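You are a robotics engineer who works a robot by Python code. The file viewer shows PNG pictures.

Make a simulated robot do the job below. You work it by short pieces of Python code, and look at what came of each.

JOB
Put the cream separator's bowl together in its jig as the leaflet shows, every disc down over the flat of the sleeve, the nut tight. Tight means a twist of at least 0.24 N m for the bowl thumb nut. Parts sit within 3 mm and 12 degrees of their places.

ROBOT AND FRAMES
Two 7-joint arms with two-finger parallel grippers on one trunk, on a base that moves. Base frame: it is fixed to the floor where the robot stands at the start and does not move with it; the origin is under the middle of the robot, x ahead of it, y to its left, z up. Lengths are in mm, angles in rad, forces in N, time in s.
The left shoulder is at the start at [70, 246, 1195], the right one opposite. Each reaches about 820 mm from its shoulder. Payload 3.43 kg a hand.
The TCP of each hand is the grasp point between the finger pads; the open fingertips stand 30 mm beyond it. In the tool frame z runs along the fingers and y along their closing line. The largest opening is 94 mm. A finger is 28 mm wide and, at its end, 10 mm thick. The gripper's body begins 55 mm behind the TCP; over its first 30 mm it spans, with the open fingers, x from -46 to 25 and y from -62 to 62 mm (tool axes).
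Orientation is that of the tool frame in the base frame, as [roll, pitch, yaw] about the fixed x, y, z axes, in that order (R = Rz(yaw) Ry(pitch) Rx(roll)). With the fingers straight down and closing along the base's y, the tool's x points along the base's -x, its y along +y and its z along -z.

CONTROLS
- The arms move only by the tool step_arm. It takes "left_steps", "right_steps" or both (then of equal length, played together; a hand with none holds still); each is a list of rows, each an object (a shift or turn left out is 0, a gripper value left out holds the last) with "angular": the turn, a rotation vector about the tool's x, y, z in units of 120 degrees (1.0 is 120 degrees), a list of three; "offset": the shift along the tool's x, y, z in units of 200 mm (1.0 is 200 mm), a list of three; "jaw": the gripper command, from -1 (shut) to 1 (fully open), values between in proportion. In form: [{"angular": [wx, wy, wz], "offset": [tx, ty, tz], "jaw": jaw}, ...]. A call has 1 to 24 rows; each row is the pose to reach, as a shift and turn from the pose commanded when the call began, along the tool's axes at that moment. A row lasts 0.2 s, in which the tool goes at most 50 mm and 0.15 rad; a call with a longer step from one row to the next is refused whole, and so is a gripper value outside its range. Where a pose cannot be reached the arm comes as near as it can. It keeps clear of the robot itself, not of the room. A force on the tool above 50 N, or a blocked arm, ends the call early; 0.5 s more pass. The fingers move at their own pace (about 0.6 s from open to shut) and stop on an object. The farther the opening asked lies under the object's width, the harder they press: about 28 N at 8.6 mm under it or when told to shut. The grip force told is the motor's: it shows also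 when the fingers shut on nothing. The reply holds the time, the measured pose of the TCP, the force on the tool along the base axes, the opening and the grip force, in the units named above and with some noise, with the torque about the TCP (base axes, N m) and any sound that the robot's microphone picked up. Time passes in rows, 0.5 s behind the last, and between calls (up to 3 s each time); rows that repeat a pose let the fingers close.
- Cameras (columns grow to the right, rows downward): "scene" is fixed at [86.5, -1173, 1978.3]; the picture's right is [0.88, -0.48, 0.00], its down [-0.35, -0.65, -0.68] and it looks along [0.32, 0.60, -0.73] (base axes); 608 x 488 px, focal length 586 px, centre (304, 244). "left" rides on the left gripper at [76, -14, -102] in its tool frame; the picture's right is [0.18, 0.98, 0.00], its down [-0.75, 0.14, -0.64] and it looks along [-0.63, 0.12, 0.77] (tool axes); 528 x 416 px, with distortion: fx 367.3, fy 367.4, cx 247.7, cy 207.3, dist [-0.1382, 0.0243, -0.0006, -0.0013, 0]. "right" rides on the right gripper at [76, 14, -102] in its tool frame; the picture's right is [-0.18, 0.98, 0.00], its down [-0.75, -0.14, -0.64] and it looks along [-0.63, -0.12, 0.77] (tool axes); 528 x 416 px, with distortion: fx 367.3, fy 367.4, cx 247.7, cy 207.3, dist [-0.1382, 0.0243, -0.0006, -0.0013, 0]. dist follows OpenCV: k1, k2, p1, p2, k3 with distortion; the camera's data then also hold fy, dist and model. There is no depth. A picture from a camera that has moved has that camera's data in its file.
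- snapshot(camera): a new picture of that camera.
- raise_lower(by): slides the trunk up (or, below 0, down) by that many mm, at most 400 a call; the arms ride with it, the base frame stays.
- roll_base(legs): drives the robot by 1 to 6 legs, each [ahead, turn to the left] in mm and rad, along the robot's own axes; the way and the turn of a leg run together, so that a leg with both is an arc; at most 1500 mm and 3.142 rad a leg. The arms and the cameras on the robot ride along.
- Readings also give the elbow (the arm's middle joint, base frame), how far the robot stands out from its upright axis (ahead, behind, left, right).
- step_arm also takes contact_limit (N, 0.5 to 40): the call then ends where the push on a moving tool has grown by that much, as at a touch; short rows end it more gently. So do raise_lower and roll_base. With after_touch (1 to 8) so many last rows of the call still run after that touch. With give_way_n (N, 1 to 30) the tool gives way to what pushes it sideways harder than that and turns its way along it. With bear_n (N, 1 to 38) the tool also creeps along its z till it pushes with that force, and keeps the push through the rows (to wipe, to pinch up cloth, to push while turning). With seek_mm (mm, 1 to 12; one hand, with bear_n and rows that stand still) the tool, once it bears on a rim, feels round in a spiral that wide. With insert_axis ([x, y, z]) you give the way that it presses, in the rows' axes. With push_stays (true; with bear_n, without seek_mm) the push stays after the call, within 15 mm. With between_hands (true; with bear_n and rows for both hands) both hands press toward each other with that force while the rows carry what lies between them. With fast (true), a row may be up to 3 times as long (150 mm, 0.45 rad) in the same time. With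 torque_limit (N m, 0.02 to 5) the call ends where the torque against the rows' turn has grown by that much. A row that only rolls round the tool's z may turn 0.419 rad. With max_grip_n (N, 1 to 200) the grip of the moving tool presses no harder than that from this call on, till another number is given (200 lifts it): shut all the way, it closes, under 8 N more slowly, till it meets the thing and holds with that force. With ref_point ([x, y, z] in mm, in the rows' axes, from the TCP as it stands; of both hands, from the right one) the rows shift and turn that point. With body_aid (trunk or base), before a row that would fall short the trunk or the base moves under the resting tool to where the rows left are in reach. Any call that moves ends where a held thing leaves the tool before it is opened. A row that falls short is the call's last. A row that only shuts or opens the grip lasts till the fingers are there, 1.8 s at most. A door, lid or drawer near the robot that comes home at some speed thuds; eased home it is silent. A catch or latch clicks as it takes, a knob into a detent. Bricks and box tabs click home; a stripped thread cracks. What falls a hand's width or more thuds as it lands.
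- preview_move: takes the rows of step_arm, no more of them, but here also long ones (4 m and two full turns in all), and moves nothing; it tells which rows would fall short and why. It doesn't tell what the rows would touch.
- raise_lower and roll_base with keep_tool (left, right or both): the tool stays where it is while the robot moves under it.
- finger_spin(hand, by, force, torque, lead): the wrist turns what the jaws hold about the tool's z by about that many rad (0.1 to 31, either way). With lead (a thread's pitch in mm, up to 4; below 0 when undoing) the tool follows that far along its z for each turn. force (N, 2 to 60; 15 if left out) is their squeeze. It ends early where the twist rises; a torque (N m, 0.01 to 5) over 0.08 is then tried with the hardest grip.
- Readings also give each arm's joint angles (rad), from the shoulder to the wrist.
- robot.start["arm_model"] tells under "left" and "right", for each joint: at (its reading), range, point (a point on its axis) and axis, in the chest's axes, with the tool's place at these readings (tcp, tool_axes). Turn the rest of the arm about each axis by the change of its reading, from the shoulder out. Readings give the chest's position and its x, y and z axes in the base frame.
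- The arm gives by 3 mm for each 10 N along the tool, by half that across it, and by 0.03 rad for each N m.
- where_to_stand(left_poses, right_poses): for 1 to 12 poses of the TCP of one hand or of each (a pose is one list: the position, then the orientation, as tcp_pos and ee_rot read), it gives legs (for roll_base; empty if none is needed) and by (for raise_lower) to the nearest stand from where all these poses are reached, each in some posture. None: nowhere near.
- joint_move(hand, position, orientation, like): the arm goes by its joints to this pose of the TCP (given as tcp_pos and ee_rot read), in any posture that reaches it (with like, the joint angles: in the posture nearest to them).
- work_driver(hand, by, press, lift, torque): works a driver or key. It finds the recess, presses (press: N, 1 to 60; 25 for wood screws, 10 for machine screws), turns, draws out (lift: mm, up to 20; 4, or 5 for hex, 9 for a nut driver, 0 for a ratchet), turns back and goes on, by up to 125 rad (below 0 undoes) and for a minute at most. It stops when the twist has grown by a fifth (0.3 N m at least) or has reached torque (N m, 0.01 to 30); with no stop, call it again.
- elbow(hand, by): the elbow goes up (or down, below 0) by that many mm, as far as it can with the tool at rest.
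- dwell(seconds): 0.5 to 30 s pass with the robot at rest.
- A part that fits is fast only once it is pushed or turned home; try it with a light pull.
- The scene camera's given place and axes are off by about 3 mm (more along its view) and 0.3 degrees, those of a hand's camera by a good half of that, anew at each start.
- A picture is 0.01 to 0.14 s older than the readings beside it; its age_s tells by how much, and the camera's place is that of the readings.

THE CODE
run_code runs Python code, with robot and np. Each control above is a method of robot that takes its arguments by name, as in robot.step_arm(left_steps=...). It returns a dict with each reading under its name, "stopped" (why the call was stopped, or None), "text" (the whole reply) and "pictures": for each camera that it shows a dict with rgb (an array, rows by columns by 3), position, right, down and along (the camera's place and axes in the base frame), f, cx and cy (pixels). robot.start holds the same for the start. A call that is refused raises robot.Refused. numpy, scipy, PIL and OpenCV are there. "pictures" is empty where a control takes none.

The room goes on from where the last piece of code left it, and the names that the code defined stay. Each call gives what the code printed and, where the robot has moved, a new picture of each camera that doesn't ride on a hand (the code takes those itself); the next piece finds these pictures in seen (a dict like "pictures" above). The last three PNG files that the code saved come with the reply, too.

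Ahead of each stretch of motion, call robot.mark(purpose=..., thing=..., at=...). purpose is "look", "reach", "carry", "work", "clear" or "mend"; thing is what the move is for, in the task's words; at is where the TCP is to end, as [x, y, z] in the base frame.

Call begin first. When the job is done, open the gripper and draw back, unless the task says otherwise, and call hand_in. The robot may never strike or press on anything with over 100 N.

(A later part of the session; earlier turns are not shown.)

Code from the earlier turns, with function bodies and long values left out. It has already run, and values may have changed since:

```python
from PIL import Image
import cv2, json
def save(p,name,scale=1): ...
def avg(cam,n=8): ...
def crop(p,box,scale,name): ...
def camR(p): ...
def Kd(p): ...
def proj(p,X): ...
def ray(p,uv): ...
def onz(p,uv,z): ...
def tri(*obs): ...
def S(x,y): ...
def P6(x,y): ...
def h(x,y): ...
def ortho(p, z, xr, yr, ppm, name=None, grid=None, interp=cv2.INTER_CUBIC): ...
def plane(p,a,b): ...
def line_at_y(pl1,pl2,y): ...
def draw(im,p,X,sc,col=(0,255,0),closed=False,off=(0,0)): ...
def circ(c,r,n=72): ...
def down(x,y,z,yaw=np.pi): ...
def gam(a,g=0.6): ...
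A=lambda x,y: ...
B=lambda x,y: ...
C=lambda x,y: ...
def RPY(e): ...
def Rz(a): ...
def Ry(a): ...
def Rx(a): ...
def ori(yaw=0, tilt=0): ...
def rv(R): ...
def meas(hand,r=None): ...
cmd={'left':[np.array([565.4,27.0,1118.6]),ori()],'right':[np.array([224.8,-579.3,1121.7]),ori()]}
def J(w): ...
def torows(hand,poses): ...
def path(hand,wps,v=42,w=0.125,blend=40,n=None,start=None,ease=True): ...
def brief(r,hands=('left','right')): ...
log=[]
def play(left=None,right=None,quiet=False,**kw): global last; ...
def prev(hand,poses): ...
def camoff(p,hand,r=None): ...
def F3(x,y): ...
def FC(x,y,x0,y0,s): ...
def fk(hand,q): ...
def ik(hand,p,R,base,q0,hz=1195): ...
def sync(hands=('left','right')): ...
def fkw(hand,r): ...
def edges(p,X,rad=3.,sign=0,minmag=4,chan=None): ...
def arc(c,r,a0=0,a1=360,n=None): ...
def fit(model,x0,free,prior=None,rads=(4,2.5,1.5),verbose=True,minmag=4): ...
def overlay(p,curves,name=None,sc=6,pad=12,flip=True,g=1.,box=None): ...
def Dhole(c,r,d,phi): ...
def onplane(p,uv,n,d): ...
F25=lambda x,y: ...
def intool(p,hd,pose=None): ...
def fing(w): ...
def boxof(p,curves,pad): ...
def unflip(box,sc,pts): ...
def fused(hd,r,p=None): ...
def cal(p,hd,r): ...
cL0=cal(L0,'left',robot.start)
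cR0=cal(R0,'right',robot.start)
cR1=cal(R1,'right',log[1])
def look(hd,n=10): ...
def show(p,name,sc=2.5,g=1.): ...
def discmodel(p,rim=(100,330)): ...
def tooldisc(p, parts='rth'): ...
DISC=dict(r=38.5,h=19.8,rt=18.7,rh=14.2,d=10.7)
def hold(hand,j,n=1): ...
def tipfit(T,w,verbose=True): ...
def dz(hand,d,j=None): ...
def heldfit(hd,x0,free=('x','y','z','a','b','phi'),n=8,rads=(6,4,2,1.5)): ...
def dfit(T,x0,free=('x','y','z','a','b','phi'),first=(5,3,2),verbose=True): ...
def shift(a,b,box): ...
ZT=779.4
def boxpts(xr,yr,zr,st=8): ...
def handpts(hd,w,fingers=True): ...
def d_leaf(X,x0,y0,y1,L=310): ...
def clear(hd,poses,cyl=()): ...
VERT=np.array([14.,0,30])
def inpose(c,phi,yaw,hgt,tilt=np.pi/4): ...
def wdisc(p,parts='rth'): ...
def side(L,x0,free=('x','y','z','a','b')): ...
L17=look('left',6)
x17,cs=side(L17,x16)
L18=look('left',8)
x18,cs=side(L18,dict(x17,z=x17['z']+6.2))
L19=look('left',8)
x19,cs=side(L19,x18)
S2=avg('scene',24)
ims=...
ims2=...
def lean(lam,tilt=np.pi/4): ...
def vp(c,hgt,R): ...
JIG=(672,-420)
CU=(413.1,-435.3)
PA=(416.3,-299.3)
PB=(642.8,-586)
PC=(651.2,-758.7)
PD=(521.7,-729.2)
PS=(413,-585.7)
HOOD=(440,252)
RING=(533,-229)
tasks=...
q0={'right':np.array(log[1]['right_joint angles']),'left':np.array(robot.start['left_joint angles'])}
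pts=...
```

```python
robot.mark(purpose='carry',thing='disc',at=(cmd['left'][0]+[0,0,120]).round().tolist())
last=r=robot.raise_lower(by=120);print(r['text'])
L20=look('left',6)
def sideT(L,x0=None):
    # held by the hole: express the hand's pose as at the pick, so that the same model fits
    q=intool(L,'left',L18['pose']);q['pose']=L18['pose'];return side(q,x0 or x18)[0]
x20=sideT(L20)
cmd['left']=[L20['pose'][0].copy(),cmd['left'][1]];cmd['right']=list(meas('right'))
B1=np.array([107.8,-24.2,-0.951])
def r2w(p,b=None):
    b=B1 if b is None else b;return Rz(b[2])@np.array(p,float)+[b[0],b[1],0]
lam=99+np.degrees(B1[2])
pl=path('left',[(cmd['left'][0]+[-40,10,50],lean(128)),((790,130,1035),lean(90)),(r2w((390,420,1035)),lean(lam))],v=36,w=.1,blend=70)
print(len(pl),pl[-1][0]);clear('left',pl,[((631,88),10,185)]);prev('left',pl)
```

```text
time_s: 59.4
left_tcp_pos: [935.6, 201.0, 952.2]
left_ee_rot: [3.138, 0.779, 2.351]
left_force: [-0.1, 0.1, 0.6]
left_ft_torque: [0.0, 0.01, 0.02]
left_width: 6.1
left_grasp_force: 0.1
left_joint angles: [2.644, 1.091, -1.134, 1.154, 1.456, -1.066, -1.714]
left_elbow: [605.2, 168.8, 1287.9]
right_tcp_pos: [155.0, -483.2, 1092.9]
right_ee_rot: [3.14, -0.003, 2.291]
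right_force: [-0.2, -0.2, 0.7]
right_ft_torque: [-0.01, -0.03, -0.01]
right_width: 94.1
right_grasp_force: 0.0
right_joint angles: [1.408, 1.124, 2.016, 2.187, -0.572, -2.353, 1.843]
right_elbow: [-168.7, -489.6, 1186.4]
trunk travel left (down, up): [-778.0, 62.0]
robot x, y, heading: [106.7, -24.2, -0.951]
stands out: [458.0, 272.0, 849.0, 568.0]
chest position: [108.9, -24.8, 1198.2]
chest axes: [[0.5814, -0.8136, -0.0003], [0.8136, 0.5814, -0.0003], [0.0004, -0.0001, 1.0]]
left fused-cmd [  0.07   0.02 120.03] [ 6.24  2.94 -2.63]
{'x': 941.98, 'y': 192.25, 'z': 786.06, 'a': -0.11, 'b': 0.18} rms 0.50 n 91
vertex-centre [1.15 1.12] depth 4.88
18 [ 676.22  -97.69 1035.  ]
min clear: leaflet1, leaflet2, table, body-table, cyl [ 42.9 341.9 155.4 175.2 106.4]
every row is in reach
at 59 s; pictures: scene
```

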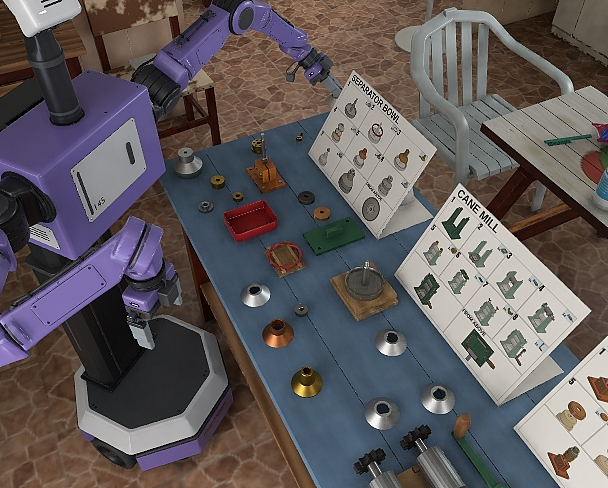

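```python
pl=path('left',[(cmd['left'][0]+[-60,10,55],lean(125)),((765,160,1035),lean(92)),(r2w((390,420,1035)),lean(lam))],v=36,w=.1,blend=70)
print(len(pl),min(d_leaf(arc(p+R@VERT-[0,0,15],38.5),803,-292,131) for p,R,j in pl))
pl=[(p,R,None) for p,R,j in pl]
robot.mark(purpose='carry',thing='disc',at=pl[-1][0].round().tolist())
r=play(left=pl)
L21=look('left',6);x21=sideT(L21);show(L21,'a.png',2);print(r['left_joint angles'],r['left_elbow'],r['stands out'])
```

```text
18 29.391706617671627
left tcp [ 675.7  -99.3 1033.8] cmd [ 676.22  -97.69 1035.  ] yaw -2.366 z [-506. -489. -710.] F [-0.3, -0.8, 0.3] T [-0.01, 0.04, 0.02] w 6.1 g 0.1
t 63.4 stopped: None ["left joints allow a turn about the tool's z of: [1.047, -5.236]"]
left fused-cmd [-0.87 -0.99 -0.73] [ 7.44  1.61 -1.02]
{'x': 941.42, 'y': 192.49, 'z': 786.35, 'a': -0.68, 'b': -0.26} rms 0.68 n 92
vertex-centre [1.72 0.88] depth 5.18
[2.517, 0.283, -0.766, 1.831, 1.333, -1.672, -2.218] [534.2, -25.7, 1404.6] [457.0, 272.0, 607.0, 568.0]
at 63 s; pictures: scene, a.png
```

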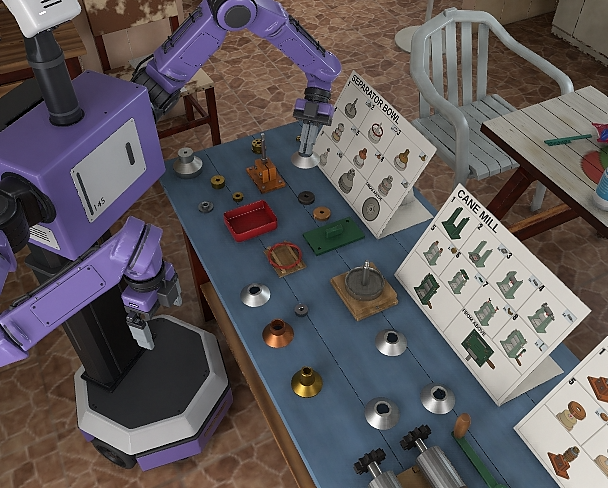

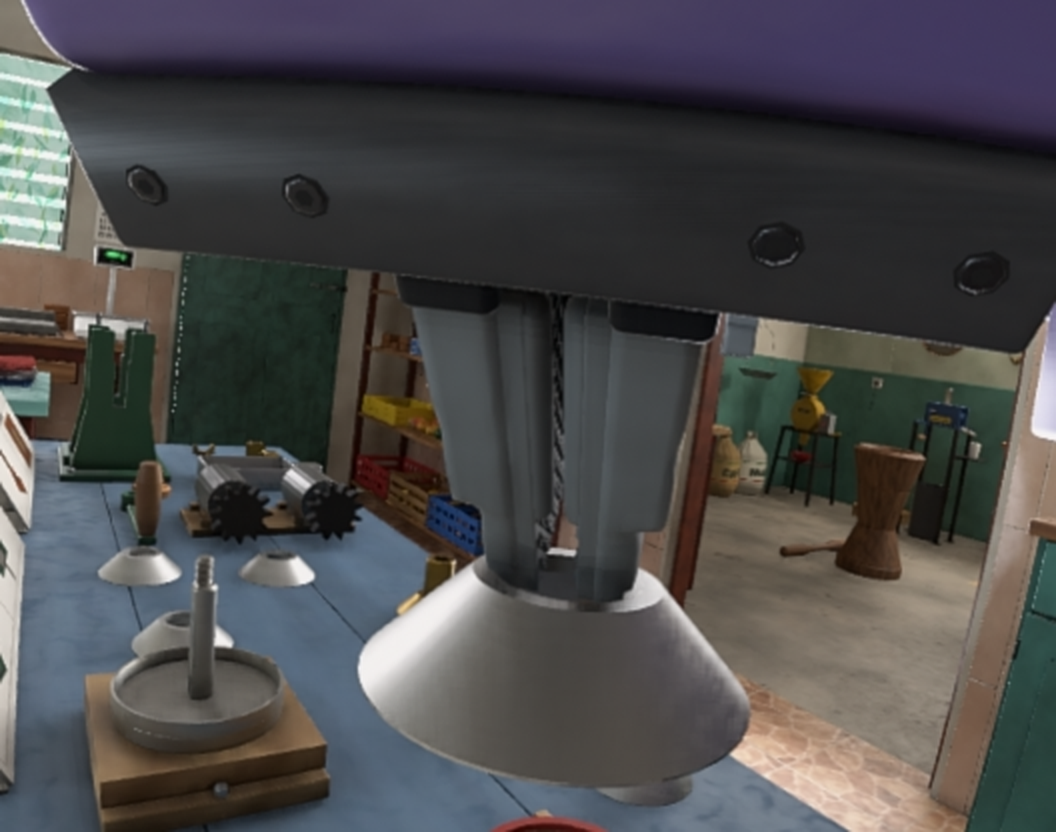

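```python
L21=look('left',16)
q=dict(L21);q['rgb']=gam(L21['rgb'][::-1,::-1].copy(),.8);crop(q,(30,265,180,416),9,'a.png');crop(q,(80,210,250,310),8,'b.png')
cS=dict(S2);cS['position']=S2['position']-[3,5.7,0]
crop(cS,(325,250,405,325),14,'c.png')
```

```text
left fused-cmd [-0.87 -0.99 -0.73] [ 7.44  1.61 -1.02]
at 63 s; pictures: a.png, b.png, c.png
```

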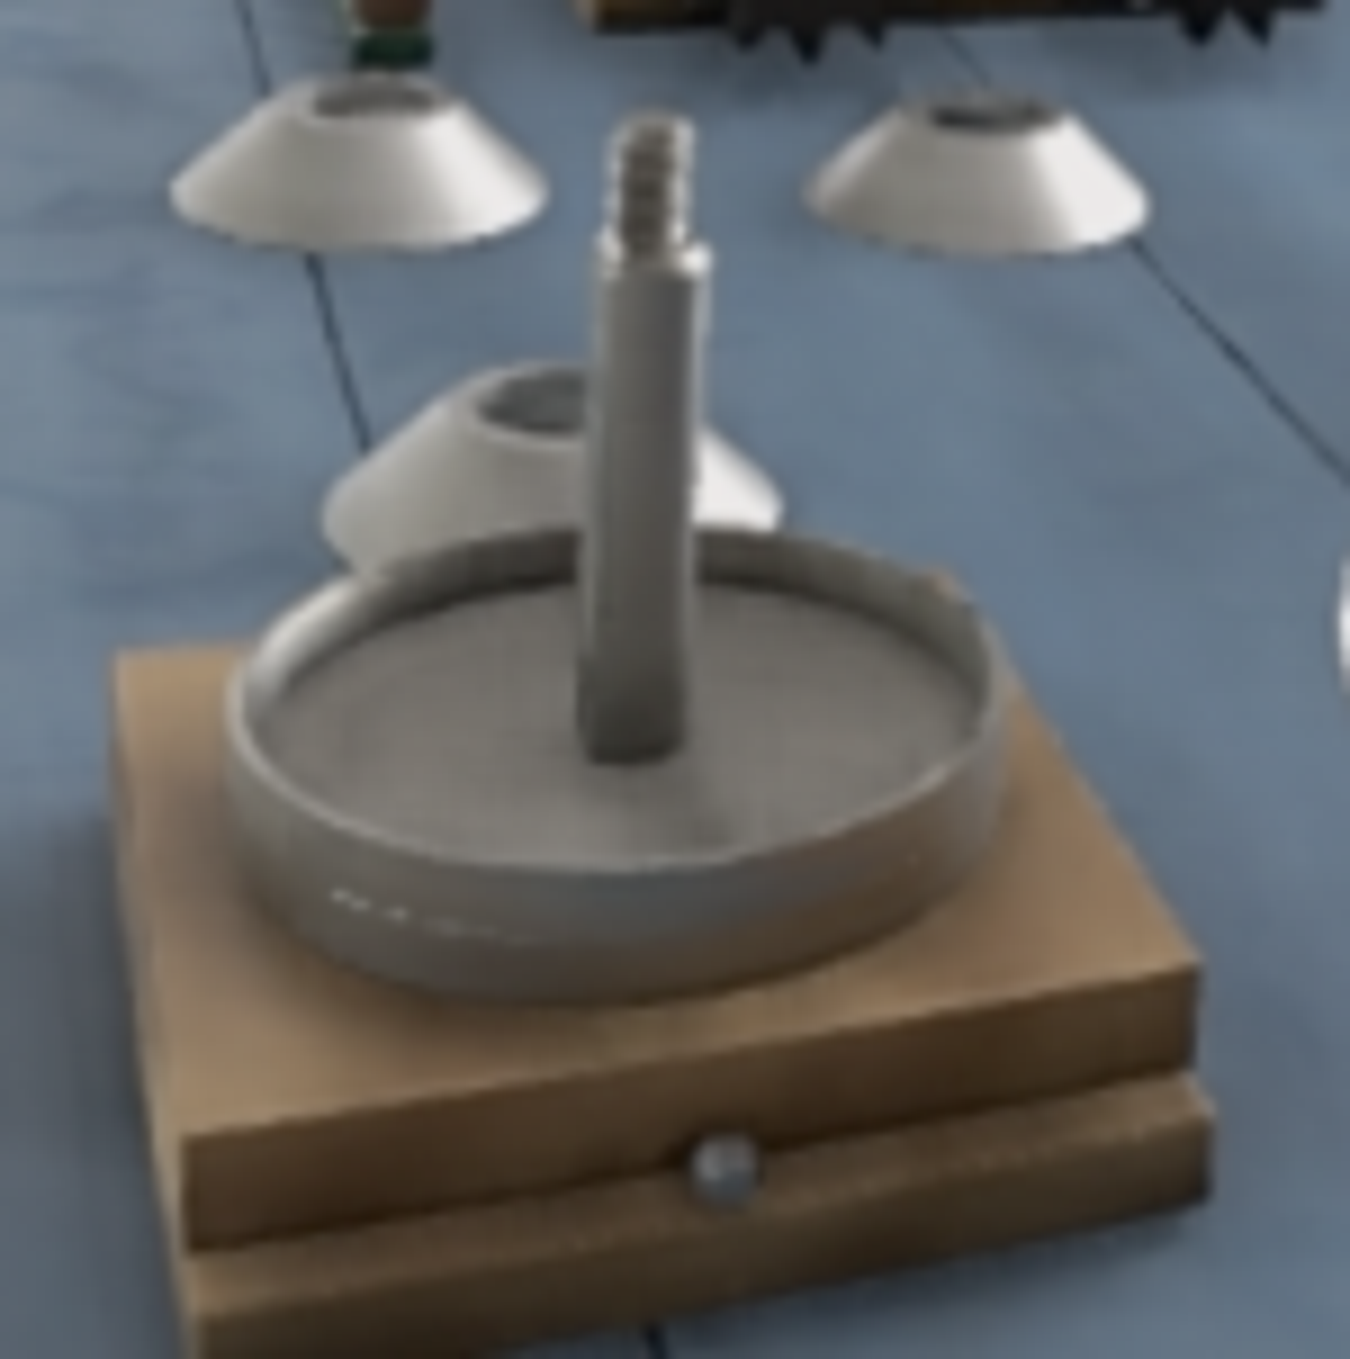

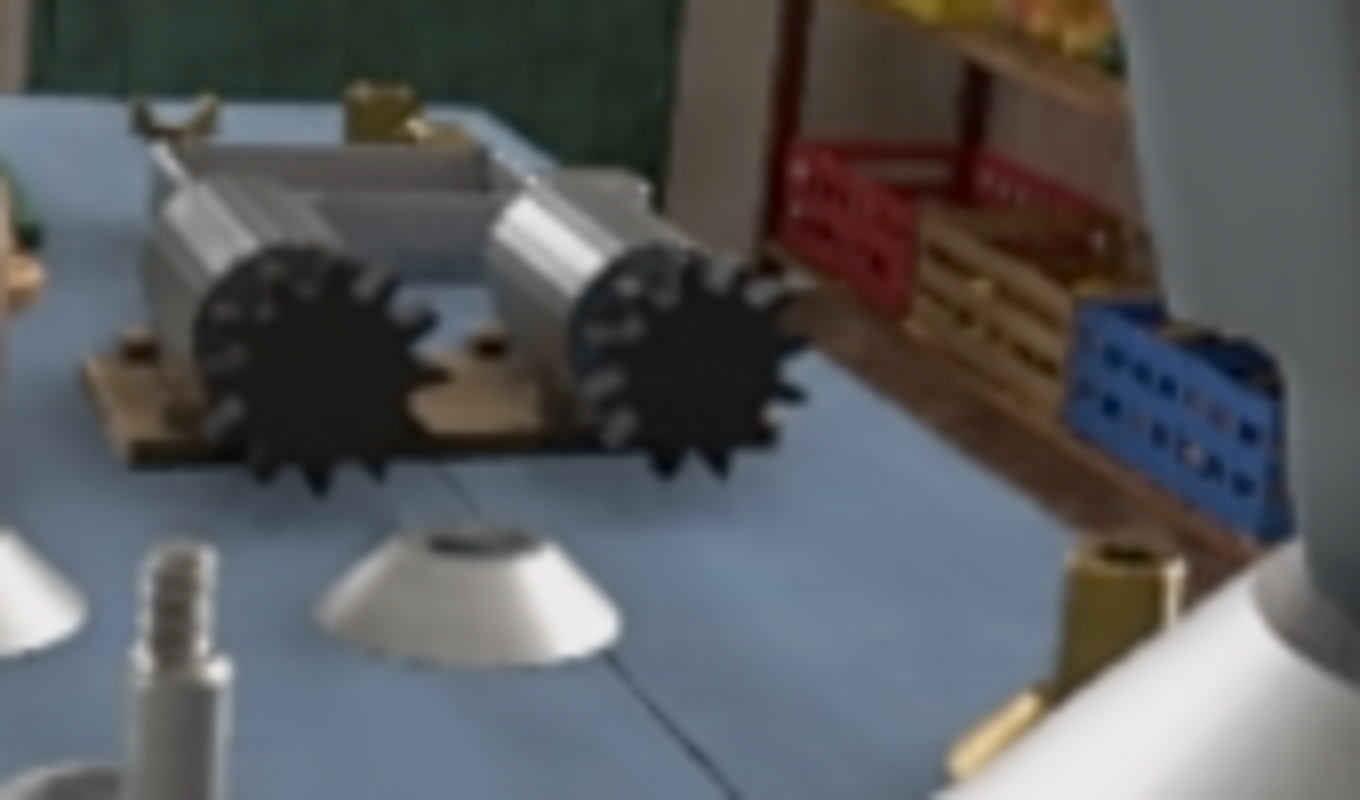

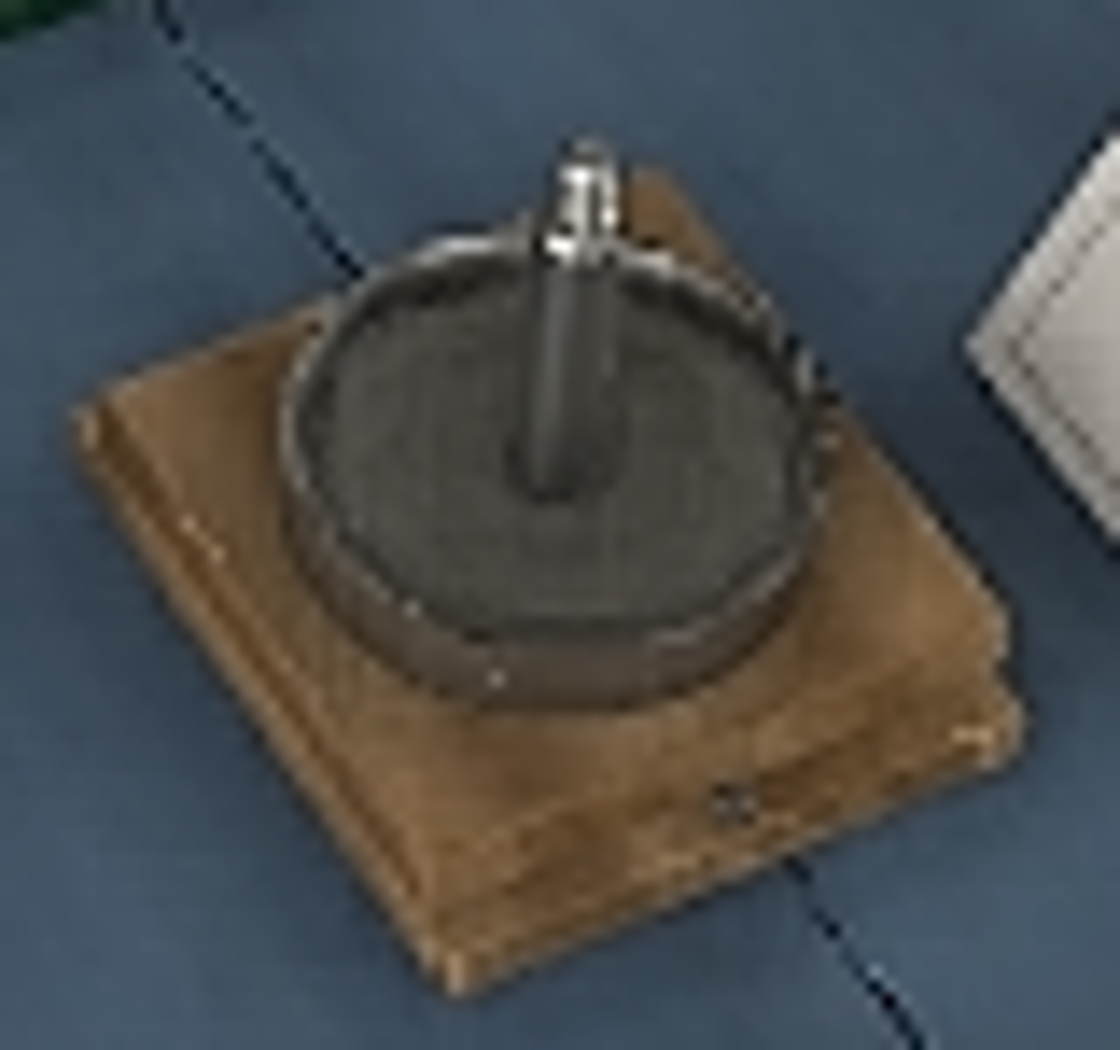

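```python
G=lambda x,y:FC(x,y,30,265,9);Sx=lambda x,y:np.array([325+x/14-.5,250+y/14-.5])
print('tip',tri((L21,G(653,127)),(cS,Sx(590,152))));print('shoulder',tri((L21,G(653,252)),(cS,Sx(580,235))));print('foot',tri((L21,G(630,742)),(cS,Sx(552,474))))
for nm,uv in (('tip',G(653,127)),('sh',G(653,252)),('foot',G(630,742)),('rim c',G(617,690))): print(nm,onplane(L21,[uv],[0,1,0],-426))
Hh=lambda x,y:FC(x,y,80,210,8)
print('gear',onplane(L21,[Hh(320,262),Hh(450,375),Hh(320,495),Hh(720,255),Hh(810,345)],[0,1,0],-826));print('sleeve top',onplane(L21,[Hh(1125,556),Hh(1068,560),Hh(1184,568),Hh(1055,680)],[0,1,0],-586))
print('crank',onplane(L21,[h(1056-150,832-462)],[0,1,0],-850))
```

```text
tip (array([ 662.7 , -426.29,  904.95]), [2.208695371823249, 1.017875691408421])
shoulder (array([ 660.89, -429.04,  886.86]), [1.8942232706896809, 0.8797831963876835])
foot (array([ 661.79, -427.56,  818.38]), [2.063261620708487, 0.9532229187099869])
tip [[ 660.35 -426.    904.1 ]]
sh [[ 659.48 -426.    887.2 ]]
foot [[ 659.77 -426.    818.21]]
rim c [[ 661.68 -426.    826.08]]
gear [[ 535.84 -826.    847.72]
 [ 496.05 -826.    814.03]
 [ 531.04 -826.    779.61]
 [ 416.72 -826.    849.19]
 [ 384.47 -826.    820.45]]
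sleeve top [[ 407.04 -586.    833.73]
 [ 422.39 -586.    833.84]
 [ 390.19 -586.    829.47]
 [ 422.31 -586.    804.05]]
crank [[ 629.29 -850.    868.07]]
at 63 s; pictures: none, as the robot has not moved
```

```python
B2=np.array([90,-335,-0.15]);d=B2[:2]-B1[:2];a=np.arctan2(d[1],d[0])
legs=[[0,float(a-B1[2])],[float(np.linalg.norm(d)),0],[0,float(B2[2]-a)]];print(legs)
robot.mark(purpose='carry',thing='disc',at=r2w((390,420,1035),B2).round().tolist())
last=r=robot.roll_base(legs=legs);print(r['text']);sync()
L22=look('left',8);x22=sideT(L22);R2=look('right',16);show(R2,'a.png',3,.8);show(L22,'b.png',2,.8)
```

```text
[[0, -0.6770053895112625], [311.30929957198515, 0], [0, 1.4780053895112626]]
time_s: 71.0
left_tcp_pos: [539.5, 17.4, 1033.8]
left_ee_rot: [-3.135, 0.782, 1.578]
left_force: [0.2, 0.2, -0.1]
left_ft_torque: [-0.03, -0.01, 0.02]
left_width: 6.1
left_grasp_force: 0.0
left_joint angles: [2.522, 0.286, -0.766, 1.834, 1.33, -1.67, -2.217]
left_elbow: [384.3, -32.5, 1408.9]
right_tcp_pos: [451.6, -625.6, 1093.6]
right_ee_rot: [3.138, -0.001, 3.087]
right_force: [0.4, -0.3, 0.8]
right_ft_torque: [-0.01, -0.01, 0.0]
right_width: 94.1
right_grasp_force: 0.1
right_joint angles: [1.417, 1.124, 2.009, 2.185, -0.571, -2.351, 1.841]
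right_elbow: [231.2, -859.8, 1185.2]
trunk travel left (down, up): [-777.0, 63.0]
robot x, y, heading: [88.5, -337.3, -0.157]
stands out: [458.0, 272.0, 607.0, 568.0]
chest position: [91.4, -336.0, 1196.9]
chest axes: [[0.9882, -0.153, -0.0001], [0.153, 0.9882, 0.0003], [0.0001, -0.0003, 1.0]]
left fused-cmd [0.2  0.38 0.57] [-0.28  0.28  0.59]
{'x': 941.84, 'y': 192.28, 'z': 786.58, 'a': -1.46, 'b': -1.06} rms 0.56 n 85
vertex-centre [1.29 1.09] depth 5.41
right fused-cmd [-0.03  0.95  0.29] [ 0.03  0.83 -0.81]
at 71 s; pictures: scene, a.png, b.png
```

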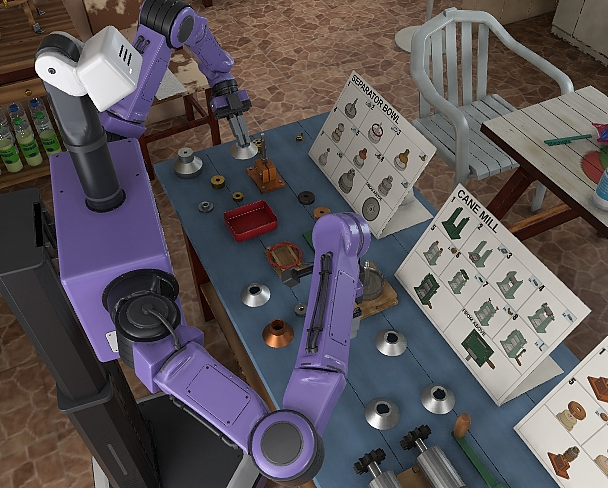

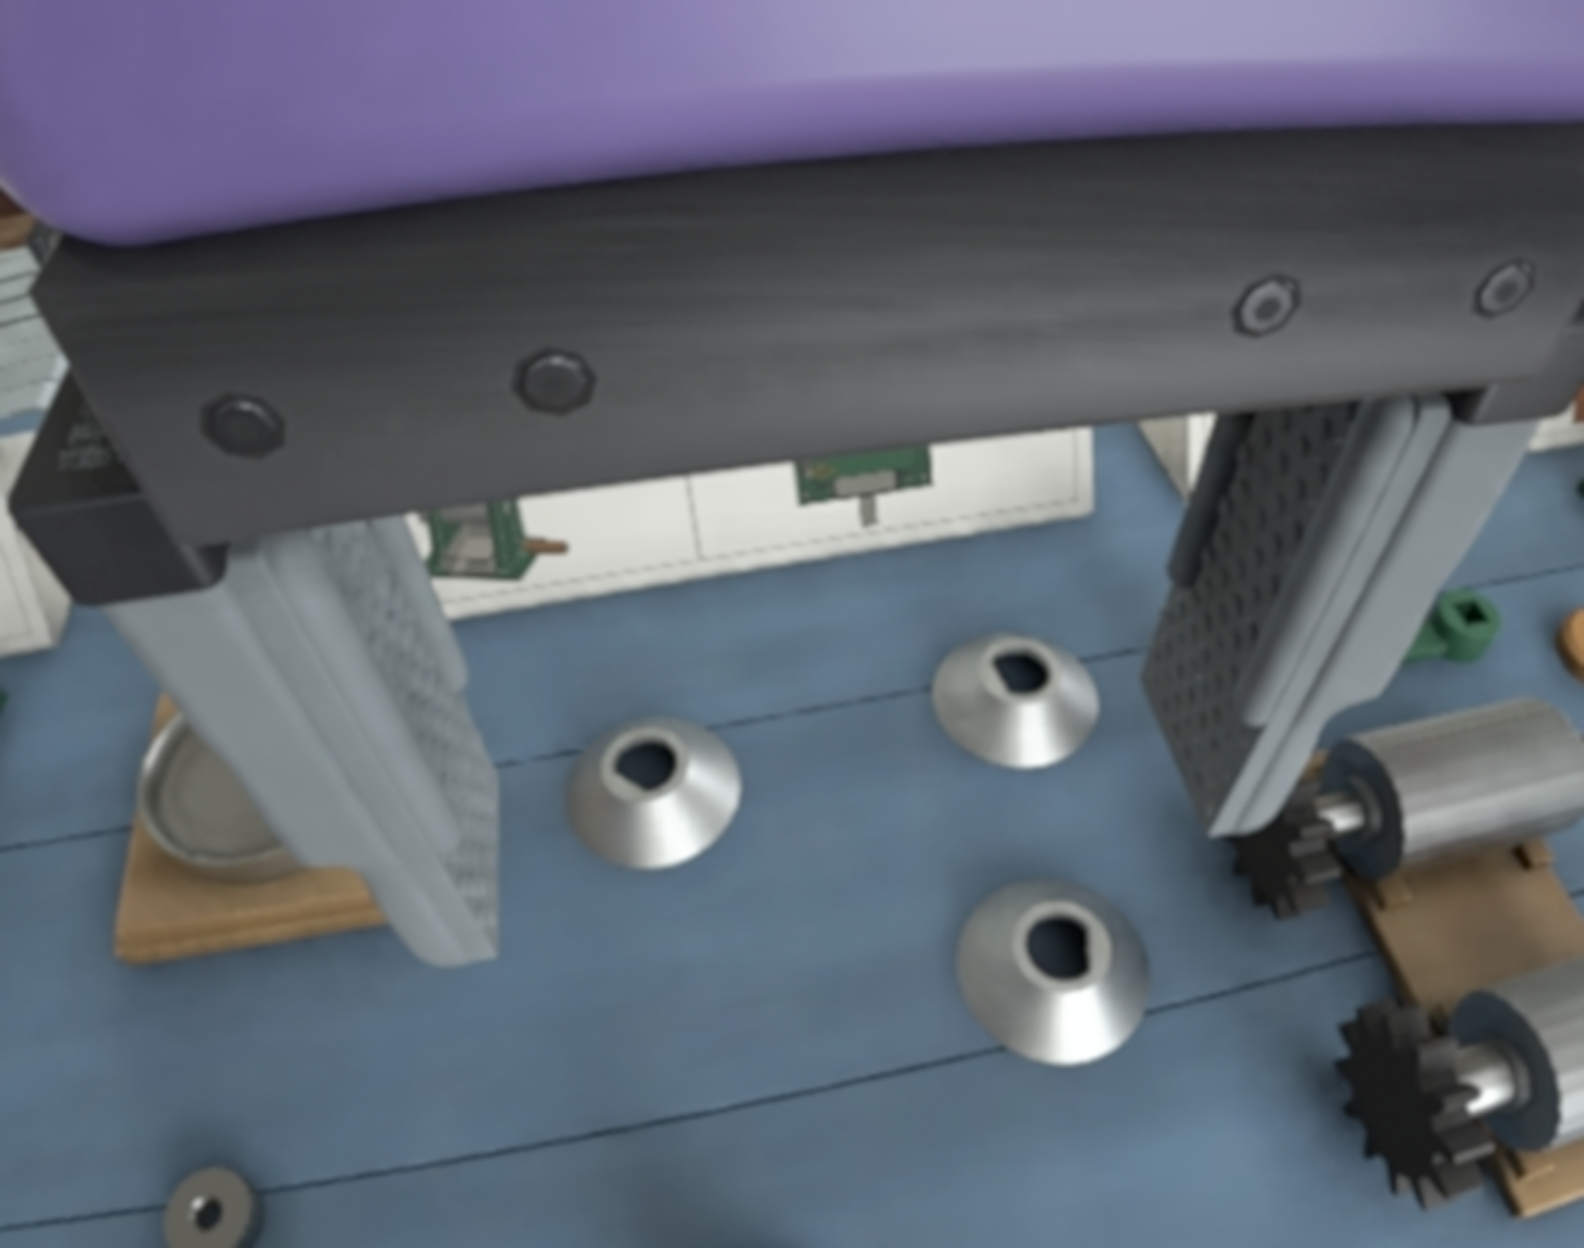

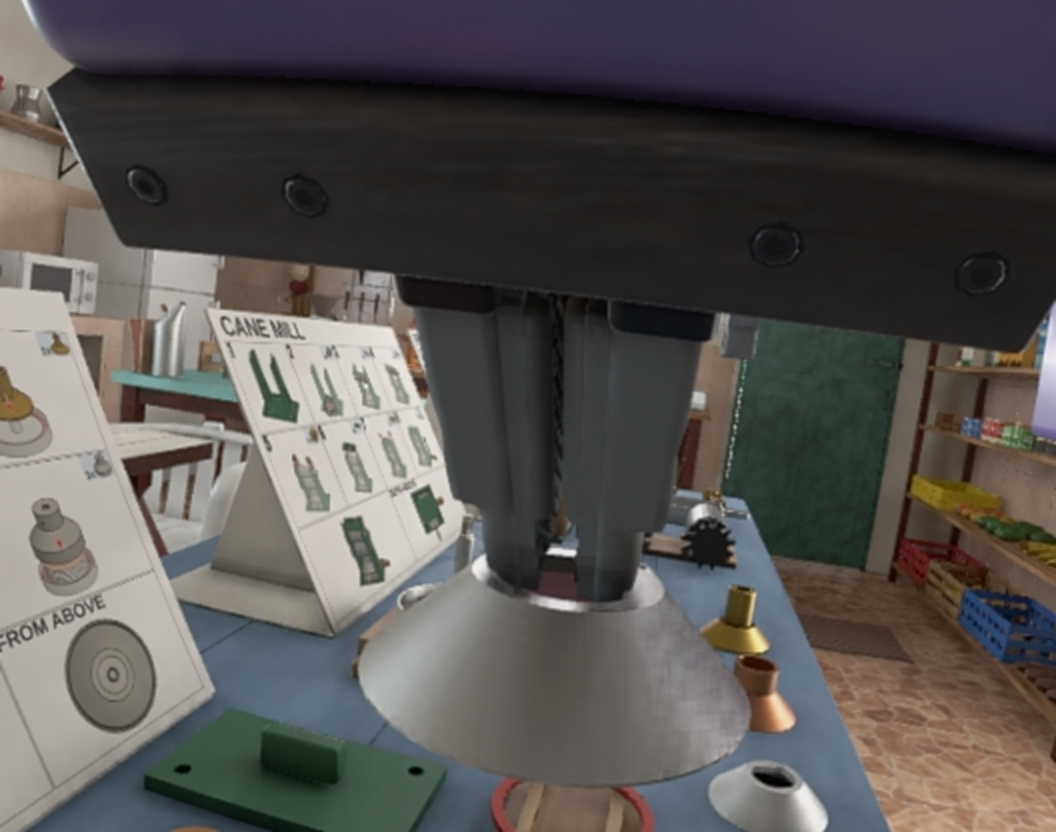

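```python
B2=np.array([90.5,-336.3,-0.1537])
D_={}
for k,c,ph in (('B',PB,140),('C',PC,102),('D',PD,-106)):
    x=dict(x=c[0],y=c[1],z=ZT+.8,phi=ph,**DISC,rims=[(50,310)])
    x=fit(wdisc(R2,'r'),x,['x','y'],rads=(5,3,2),verbose=False)
    x=fit(wdisc(R2,'r'),x,['x','y','r'],rads=(2,));x['r']=38.5;D_[k]=x
Image.fromarray(gam(np.hstack([ortho(R2,ZT+20.6,(D_[k]['x']-25,D_[k]['x']+25),(D_[k]['y']-25,D_[k]['y']+25),10,None,10,cv2.INTER_LANCZOS4) for k in 'BCD']),.8)).save('a.png')
L22=look('left',20)
q=dict(L22);q['rgb']=gam(L22['rgb'][::-1,::-1].copy(),.7);crop(q,(335,280,425,416),10,'b.png')
Image.fromarray(np.hstack([gam(cv2.resize(p['rgb'][::-1,::-1][265:400,170:385],None,fx=3.6,fy=3.6,interpolation=cv2.INTER_CUBIC),.7) for p in (L18,L22)])).save('c.png')
```

```text
{'x': 642.87, 'y': -584.07, 'r': 38.87} rms 0.28 n 84
{'x': 651.88, 'y': -756.2, 'r': 38.57} rms 0.17 n 82
{'x': 522.32, 'y': -727.12, 'r': 38.51} rms 0.33 n 80
left fused-cmd [0.2  0.38 0.57] [-0.28  0.28  0.59]
at 71 s; pictures: a.png, b.png, c.png
```

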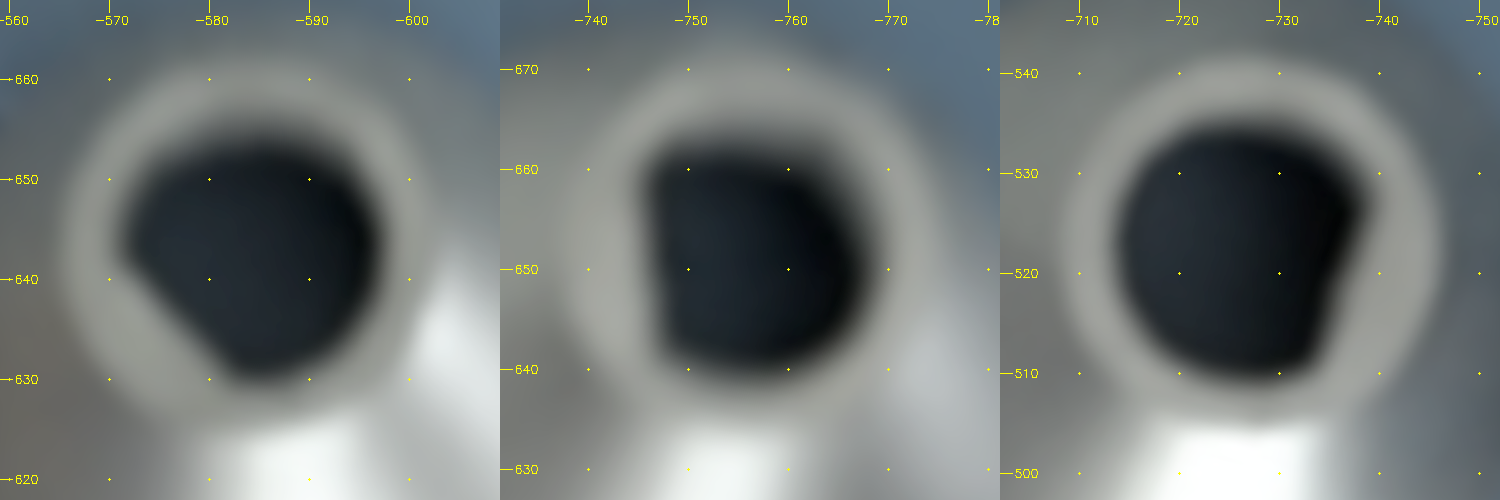

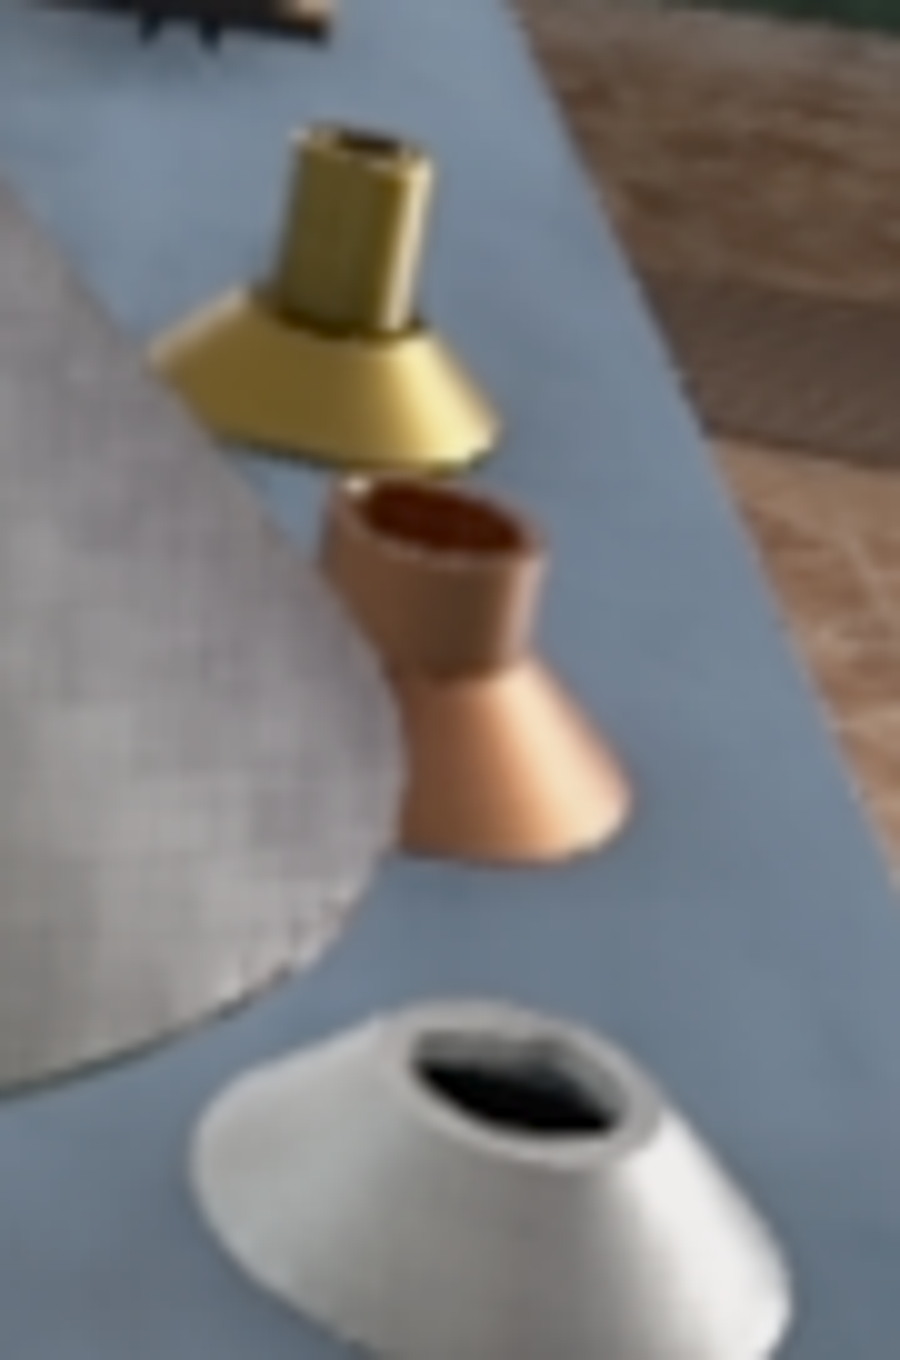

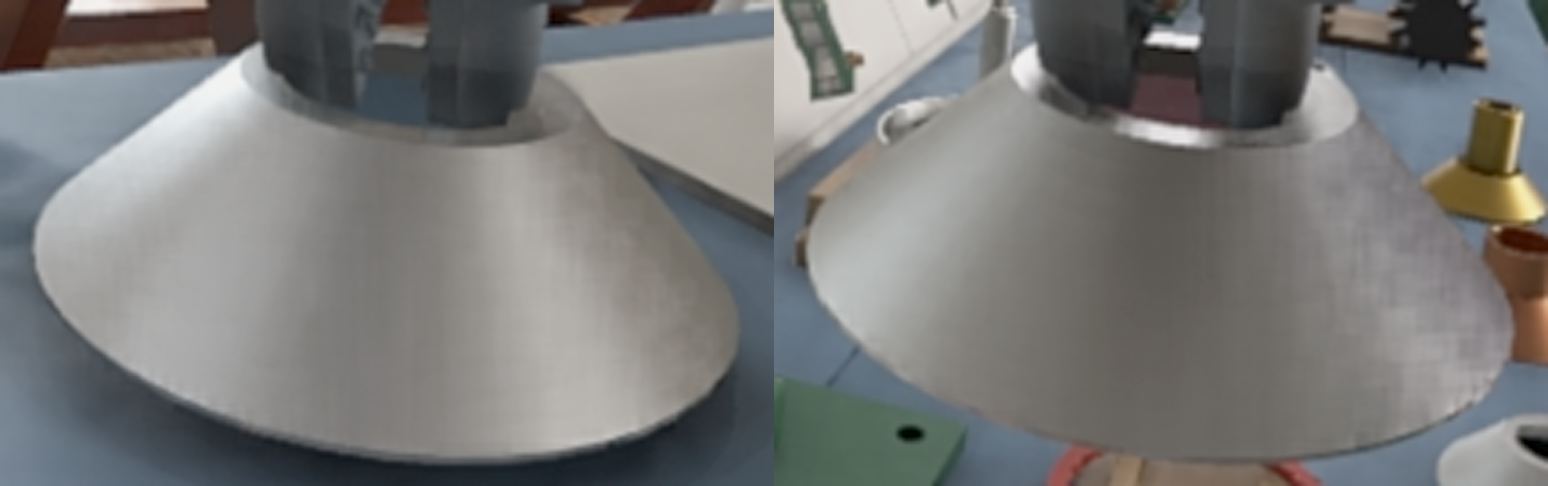

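```python
D_['B']['phi']=133.6;D_['C']['phi']=96.7;D_['D']['phi']=-107.4
RED=(1,-.7,-.3)
def ringmodel(ps,arcs=None):
    def m(x):
        out=[]
        for p in ps:
            for a0,a1 in (arcs or [(0,355)]):
                c=arc((x['x'],x['y'],x['z']),x['R'],a0,a1);t=np.gradient(c,axis=0);n=np.cross(t,c-p['position']);n/=np.linalg.norm(n,axis=1)[:,None]
                out+=[(p,c+s*x['rc']*n,dict(chan=RED)) for s in (1,-1)]
        return out
    return m
xr=fit(ringmodel([cR1]),dict(x=534,y=-228,z=806,R=42,rc=3.2),['x','y','R','rc'],rads=(3,2,1.5))
xr=fit(ringmodel([cR1,cS]),xr,['x','y','z','R','rc'],rads=(2,1.5,1.5))
xr=fit(ringmodel([cR1,cS,cR0],[(200,355)]),xr,['x','y','z','R','rc'],rads=(2,1.5,1.5))
cmd['right']=[R2['pose'][0].copy(),R2['pose'][1].copy()];cmd['left']=[L22['pose'][0].copy(),L22['pose'][1].copy()]
pr=path('right',[((520,-290,960),ori(-0.03)),((xr['x'],xr['y'],915),None),((xr['x'],xr['y'],862),None)],blend=50)
print(len(pr));prev('right',pr+[(np.array([xr['x'],xr['y'],825]),ori(-.03),None)])
```

```text
{'x': 532.57, 'y': -228.72, 'R': 41.6, 'rc': 3.44} rms 0.32 n 142
{'x': 537.6, 'y': -228.86, 'z': 797.04, 'R': 42.61, 'rc': 3.52} rms 0.39 n 258
{'x': 537.72, 'y': -228.32, 'z': 796.81, 'R': 42.98, 'rc': 3.52} rms 0.40 n 153
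14
every row is in reach
at 71 s; pictures: scene
```

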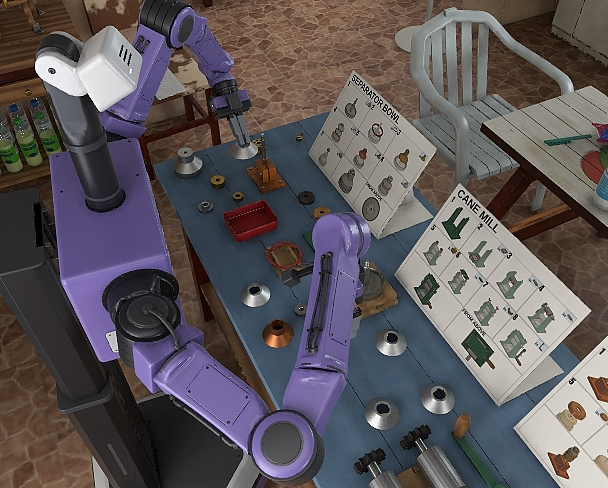

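```python
pr=path('right',[((522,-290,950),ori(-0.03)),((537.5,-228.7,905),None),((537.5,-228.7,848),None)],blend=50)
robot.mark(purpose='reach',thing='sealing ring',at=[537,-229,823])
r=play(right=pr);print(r['right_joint angles'],r['right_elbow'])
R3=look('right',12);show(R3,'a.png',3,.8)
xr3=fit(ringmodel([R3],[(-60,60),(120,240)]),xr,['x','y','R','rc'],rads=(6,4,2,1.5))
xr3=fit(ringmodel([R3,cR1]),xr3,['x','y','z','R','rc'],rads=(2,1.5))
overlay(R3,[c[1] for c in ringmodel([R3])(xr3)],'b.png',6,20,g=.8);
```

```text
right tcp [ 539.7 -228.5  847.4] cmd [ 537.5 -228.7  848. ] yaw -0.035 z [   -5.    -2. -1000.] F [0.1, 0.4, -0.6] T [0.01, 0.04, 0.01] w 94.1 g 0.1
t 74.4 stopped: None ["right joints allow a turn about the tool's z of: [1.222, -4.712]"]
[1.075, -0.281, 1.667, 1.018, -1.517, -1.836, 1.747] [377.4, -520.3, 1074.9]
right fused-cmd [ 0.83 -0.09  0.14] [-1.85  4.3  -3.39]
{'x': 537.28, 'y': -228.34, 'R': 42.43, 'rc': 3.43} rms 0.72 n 93
{'x': 537.73, 'y': -228.54, 'z': 796.09, 'R': 42.71, 'rc': 3.41} rms 0.60 n 276
at 74 s; pictures: scene, a.png, b.png
```

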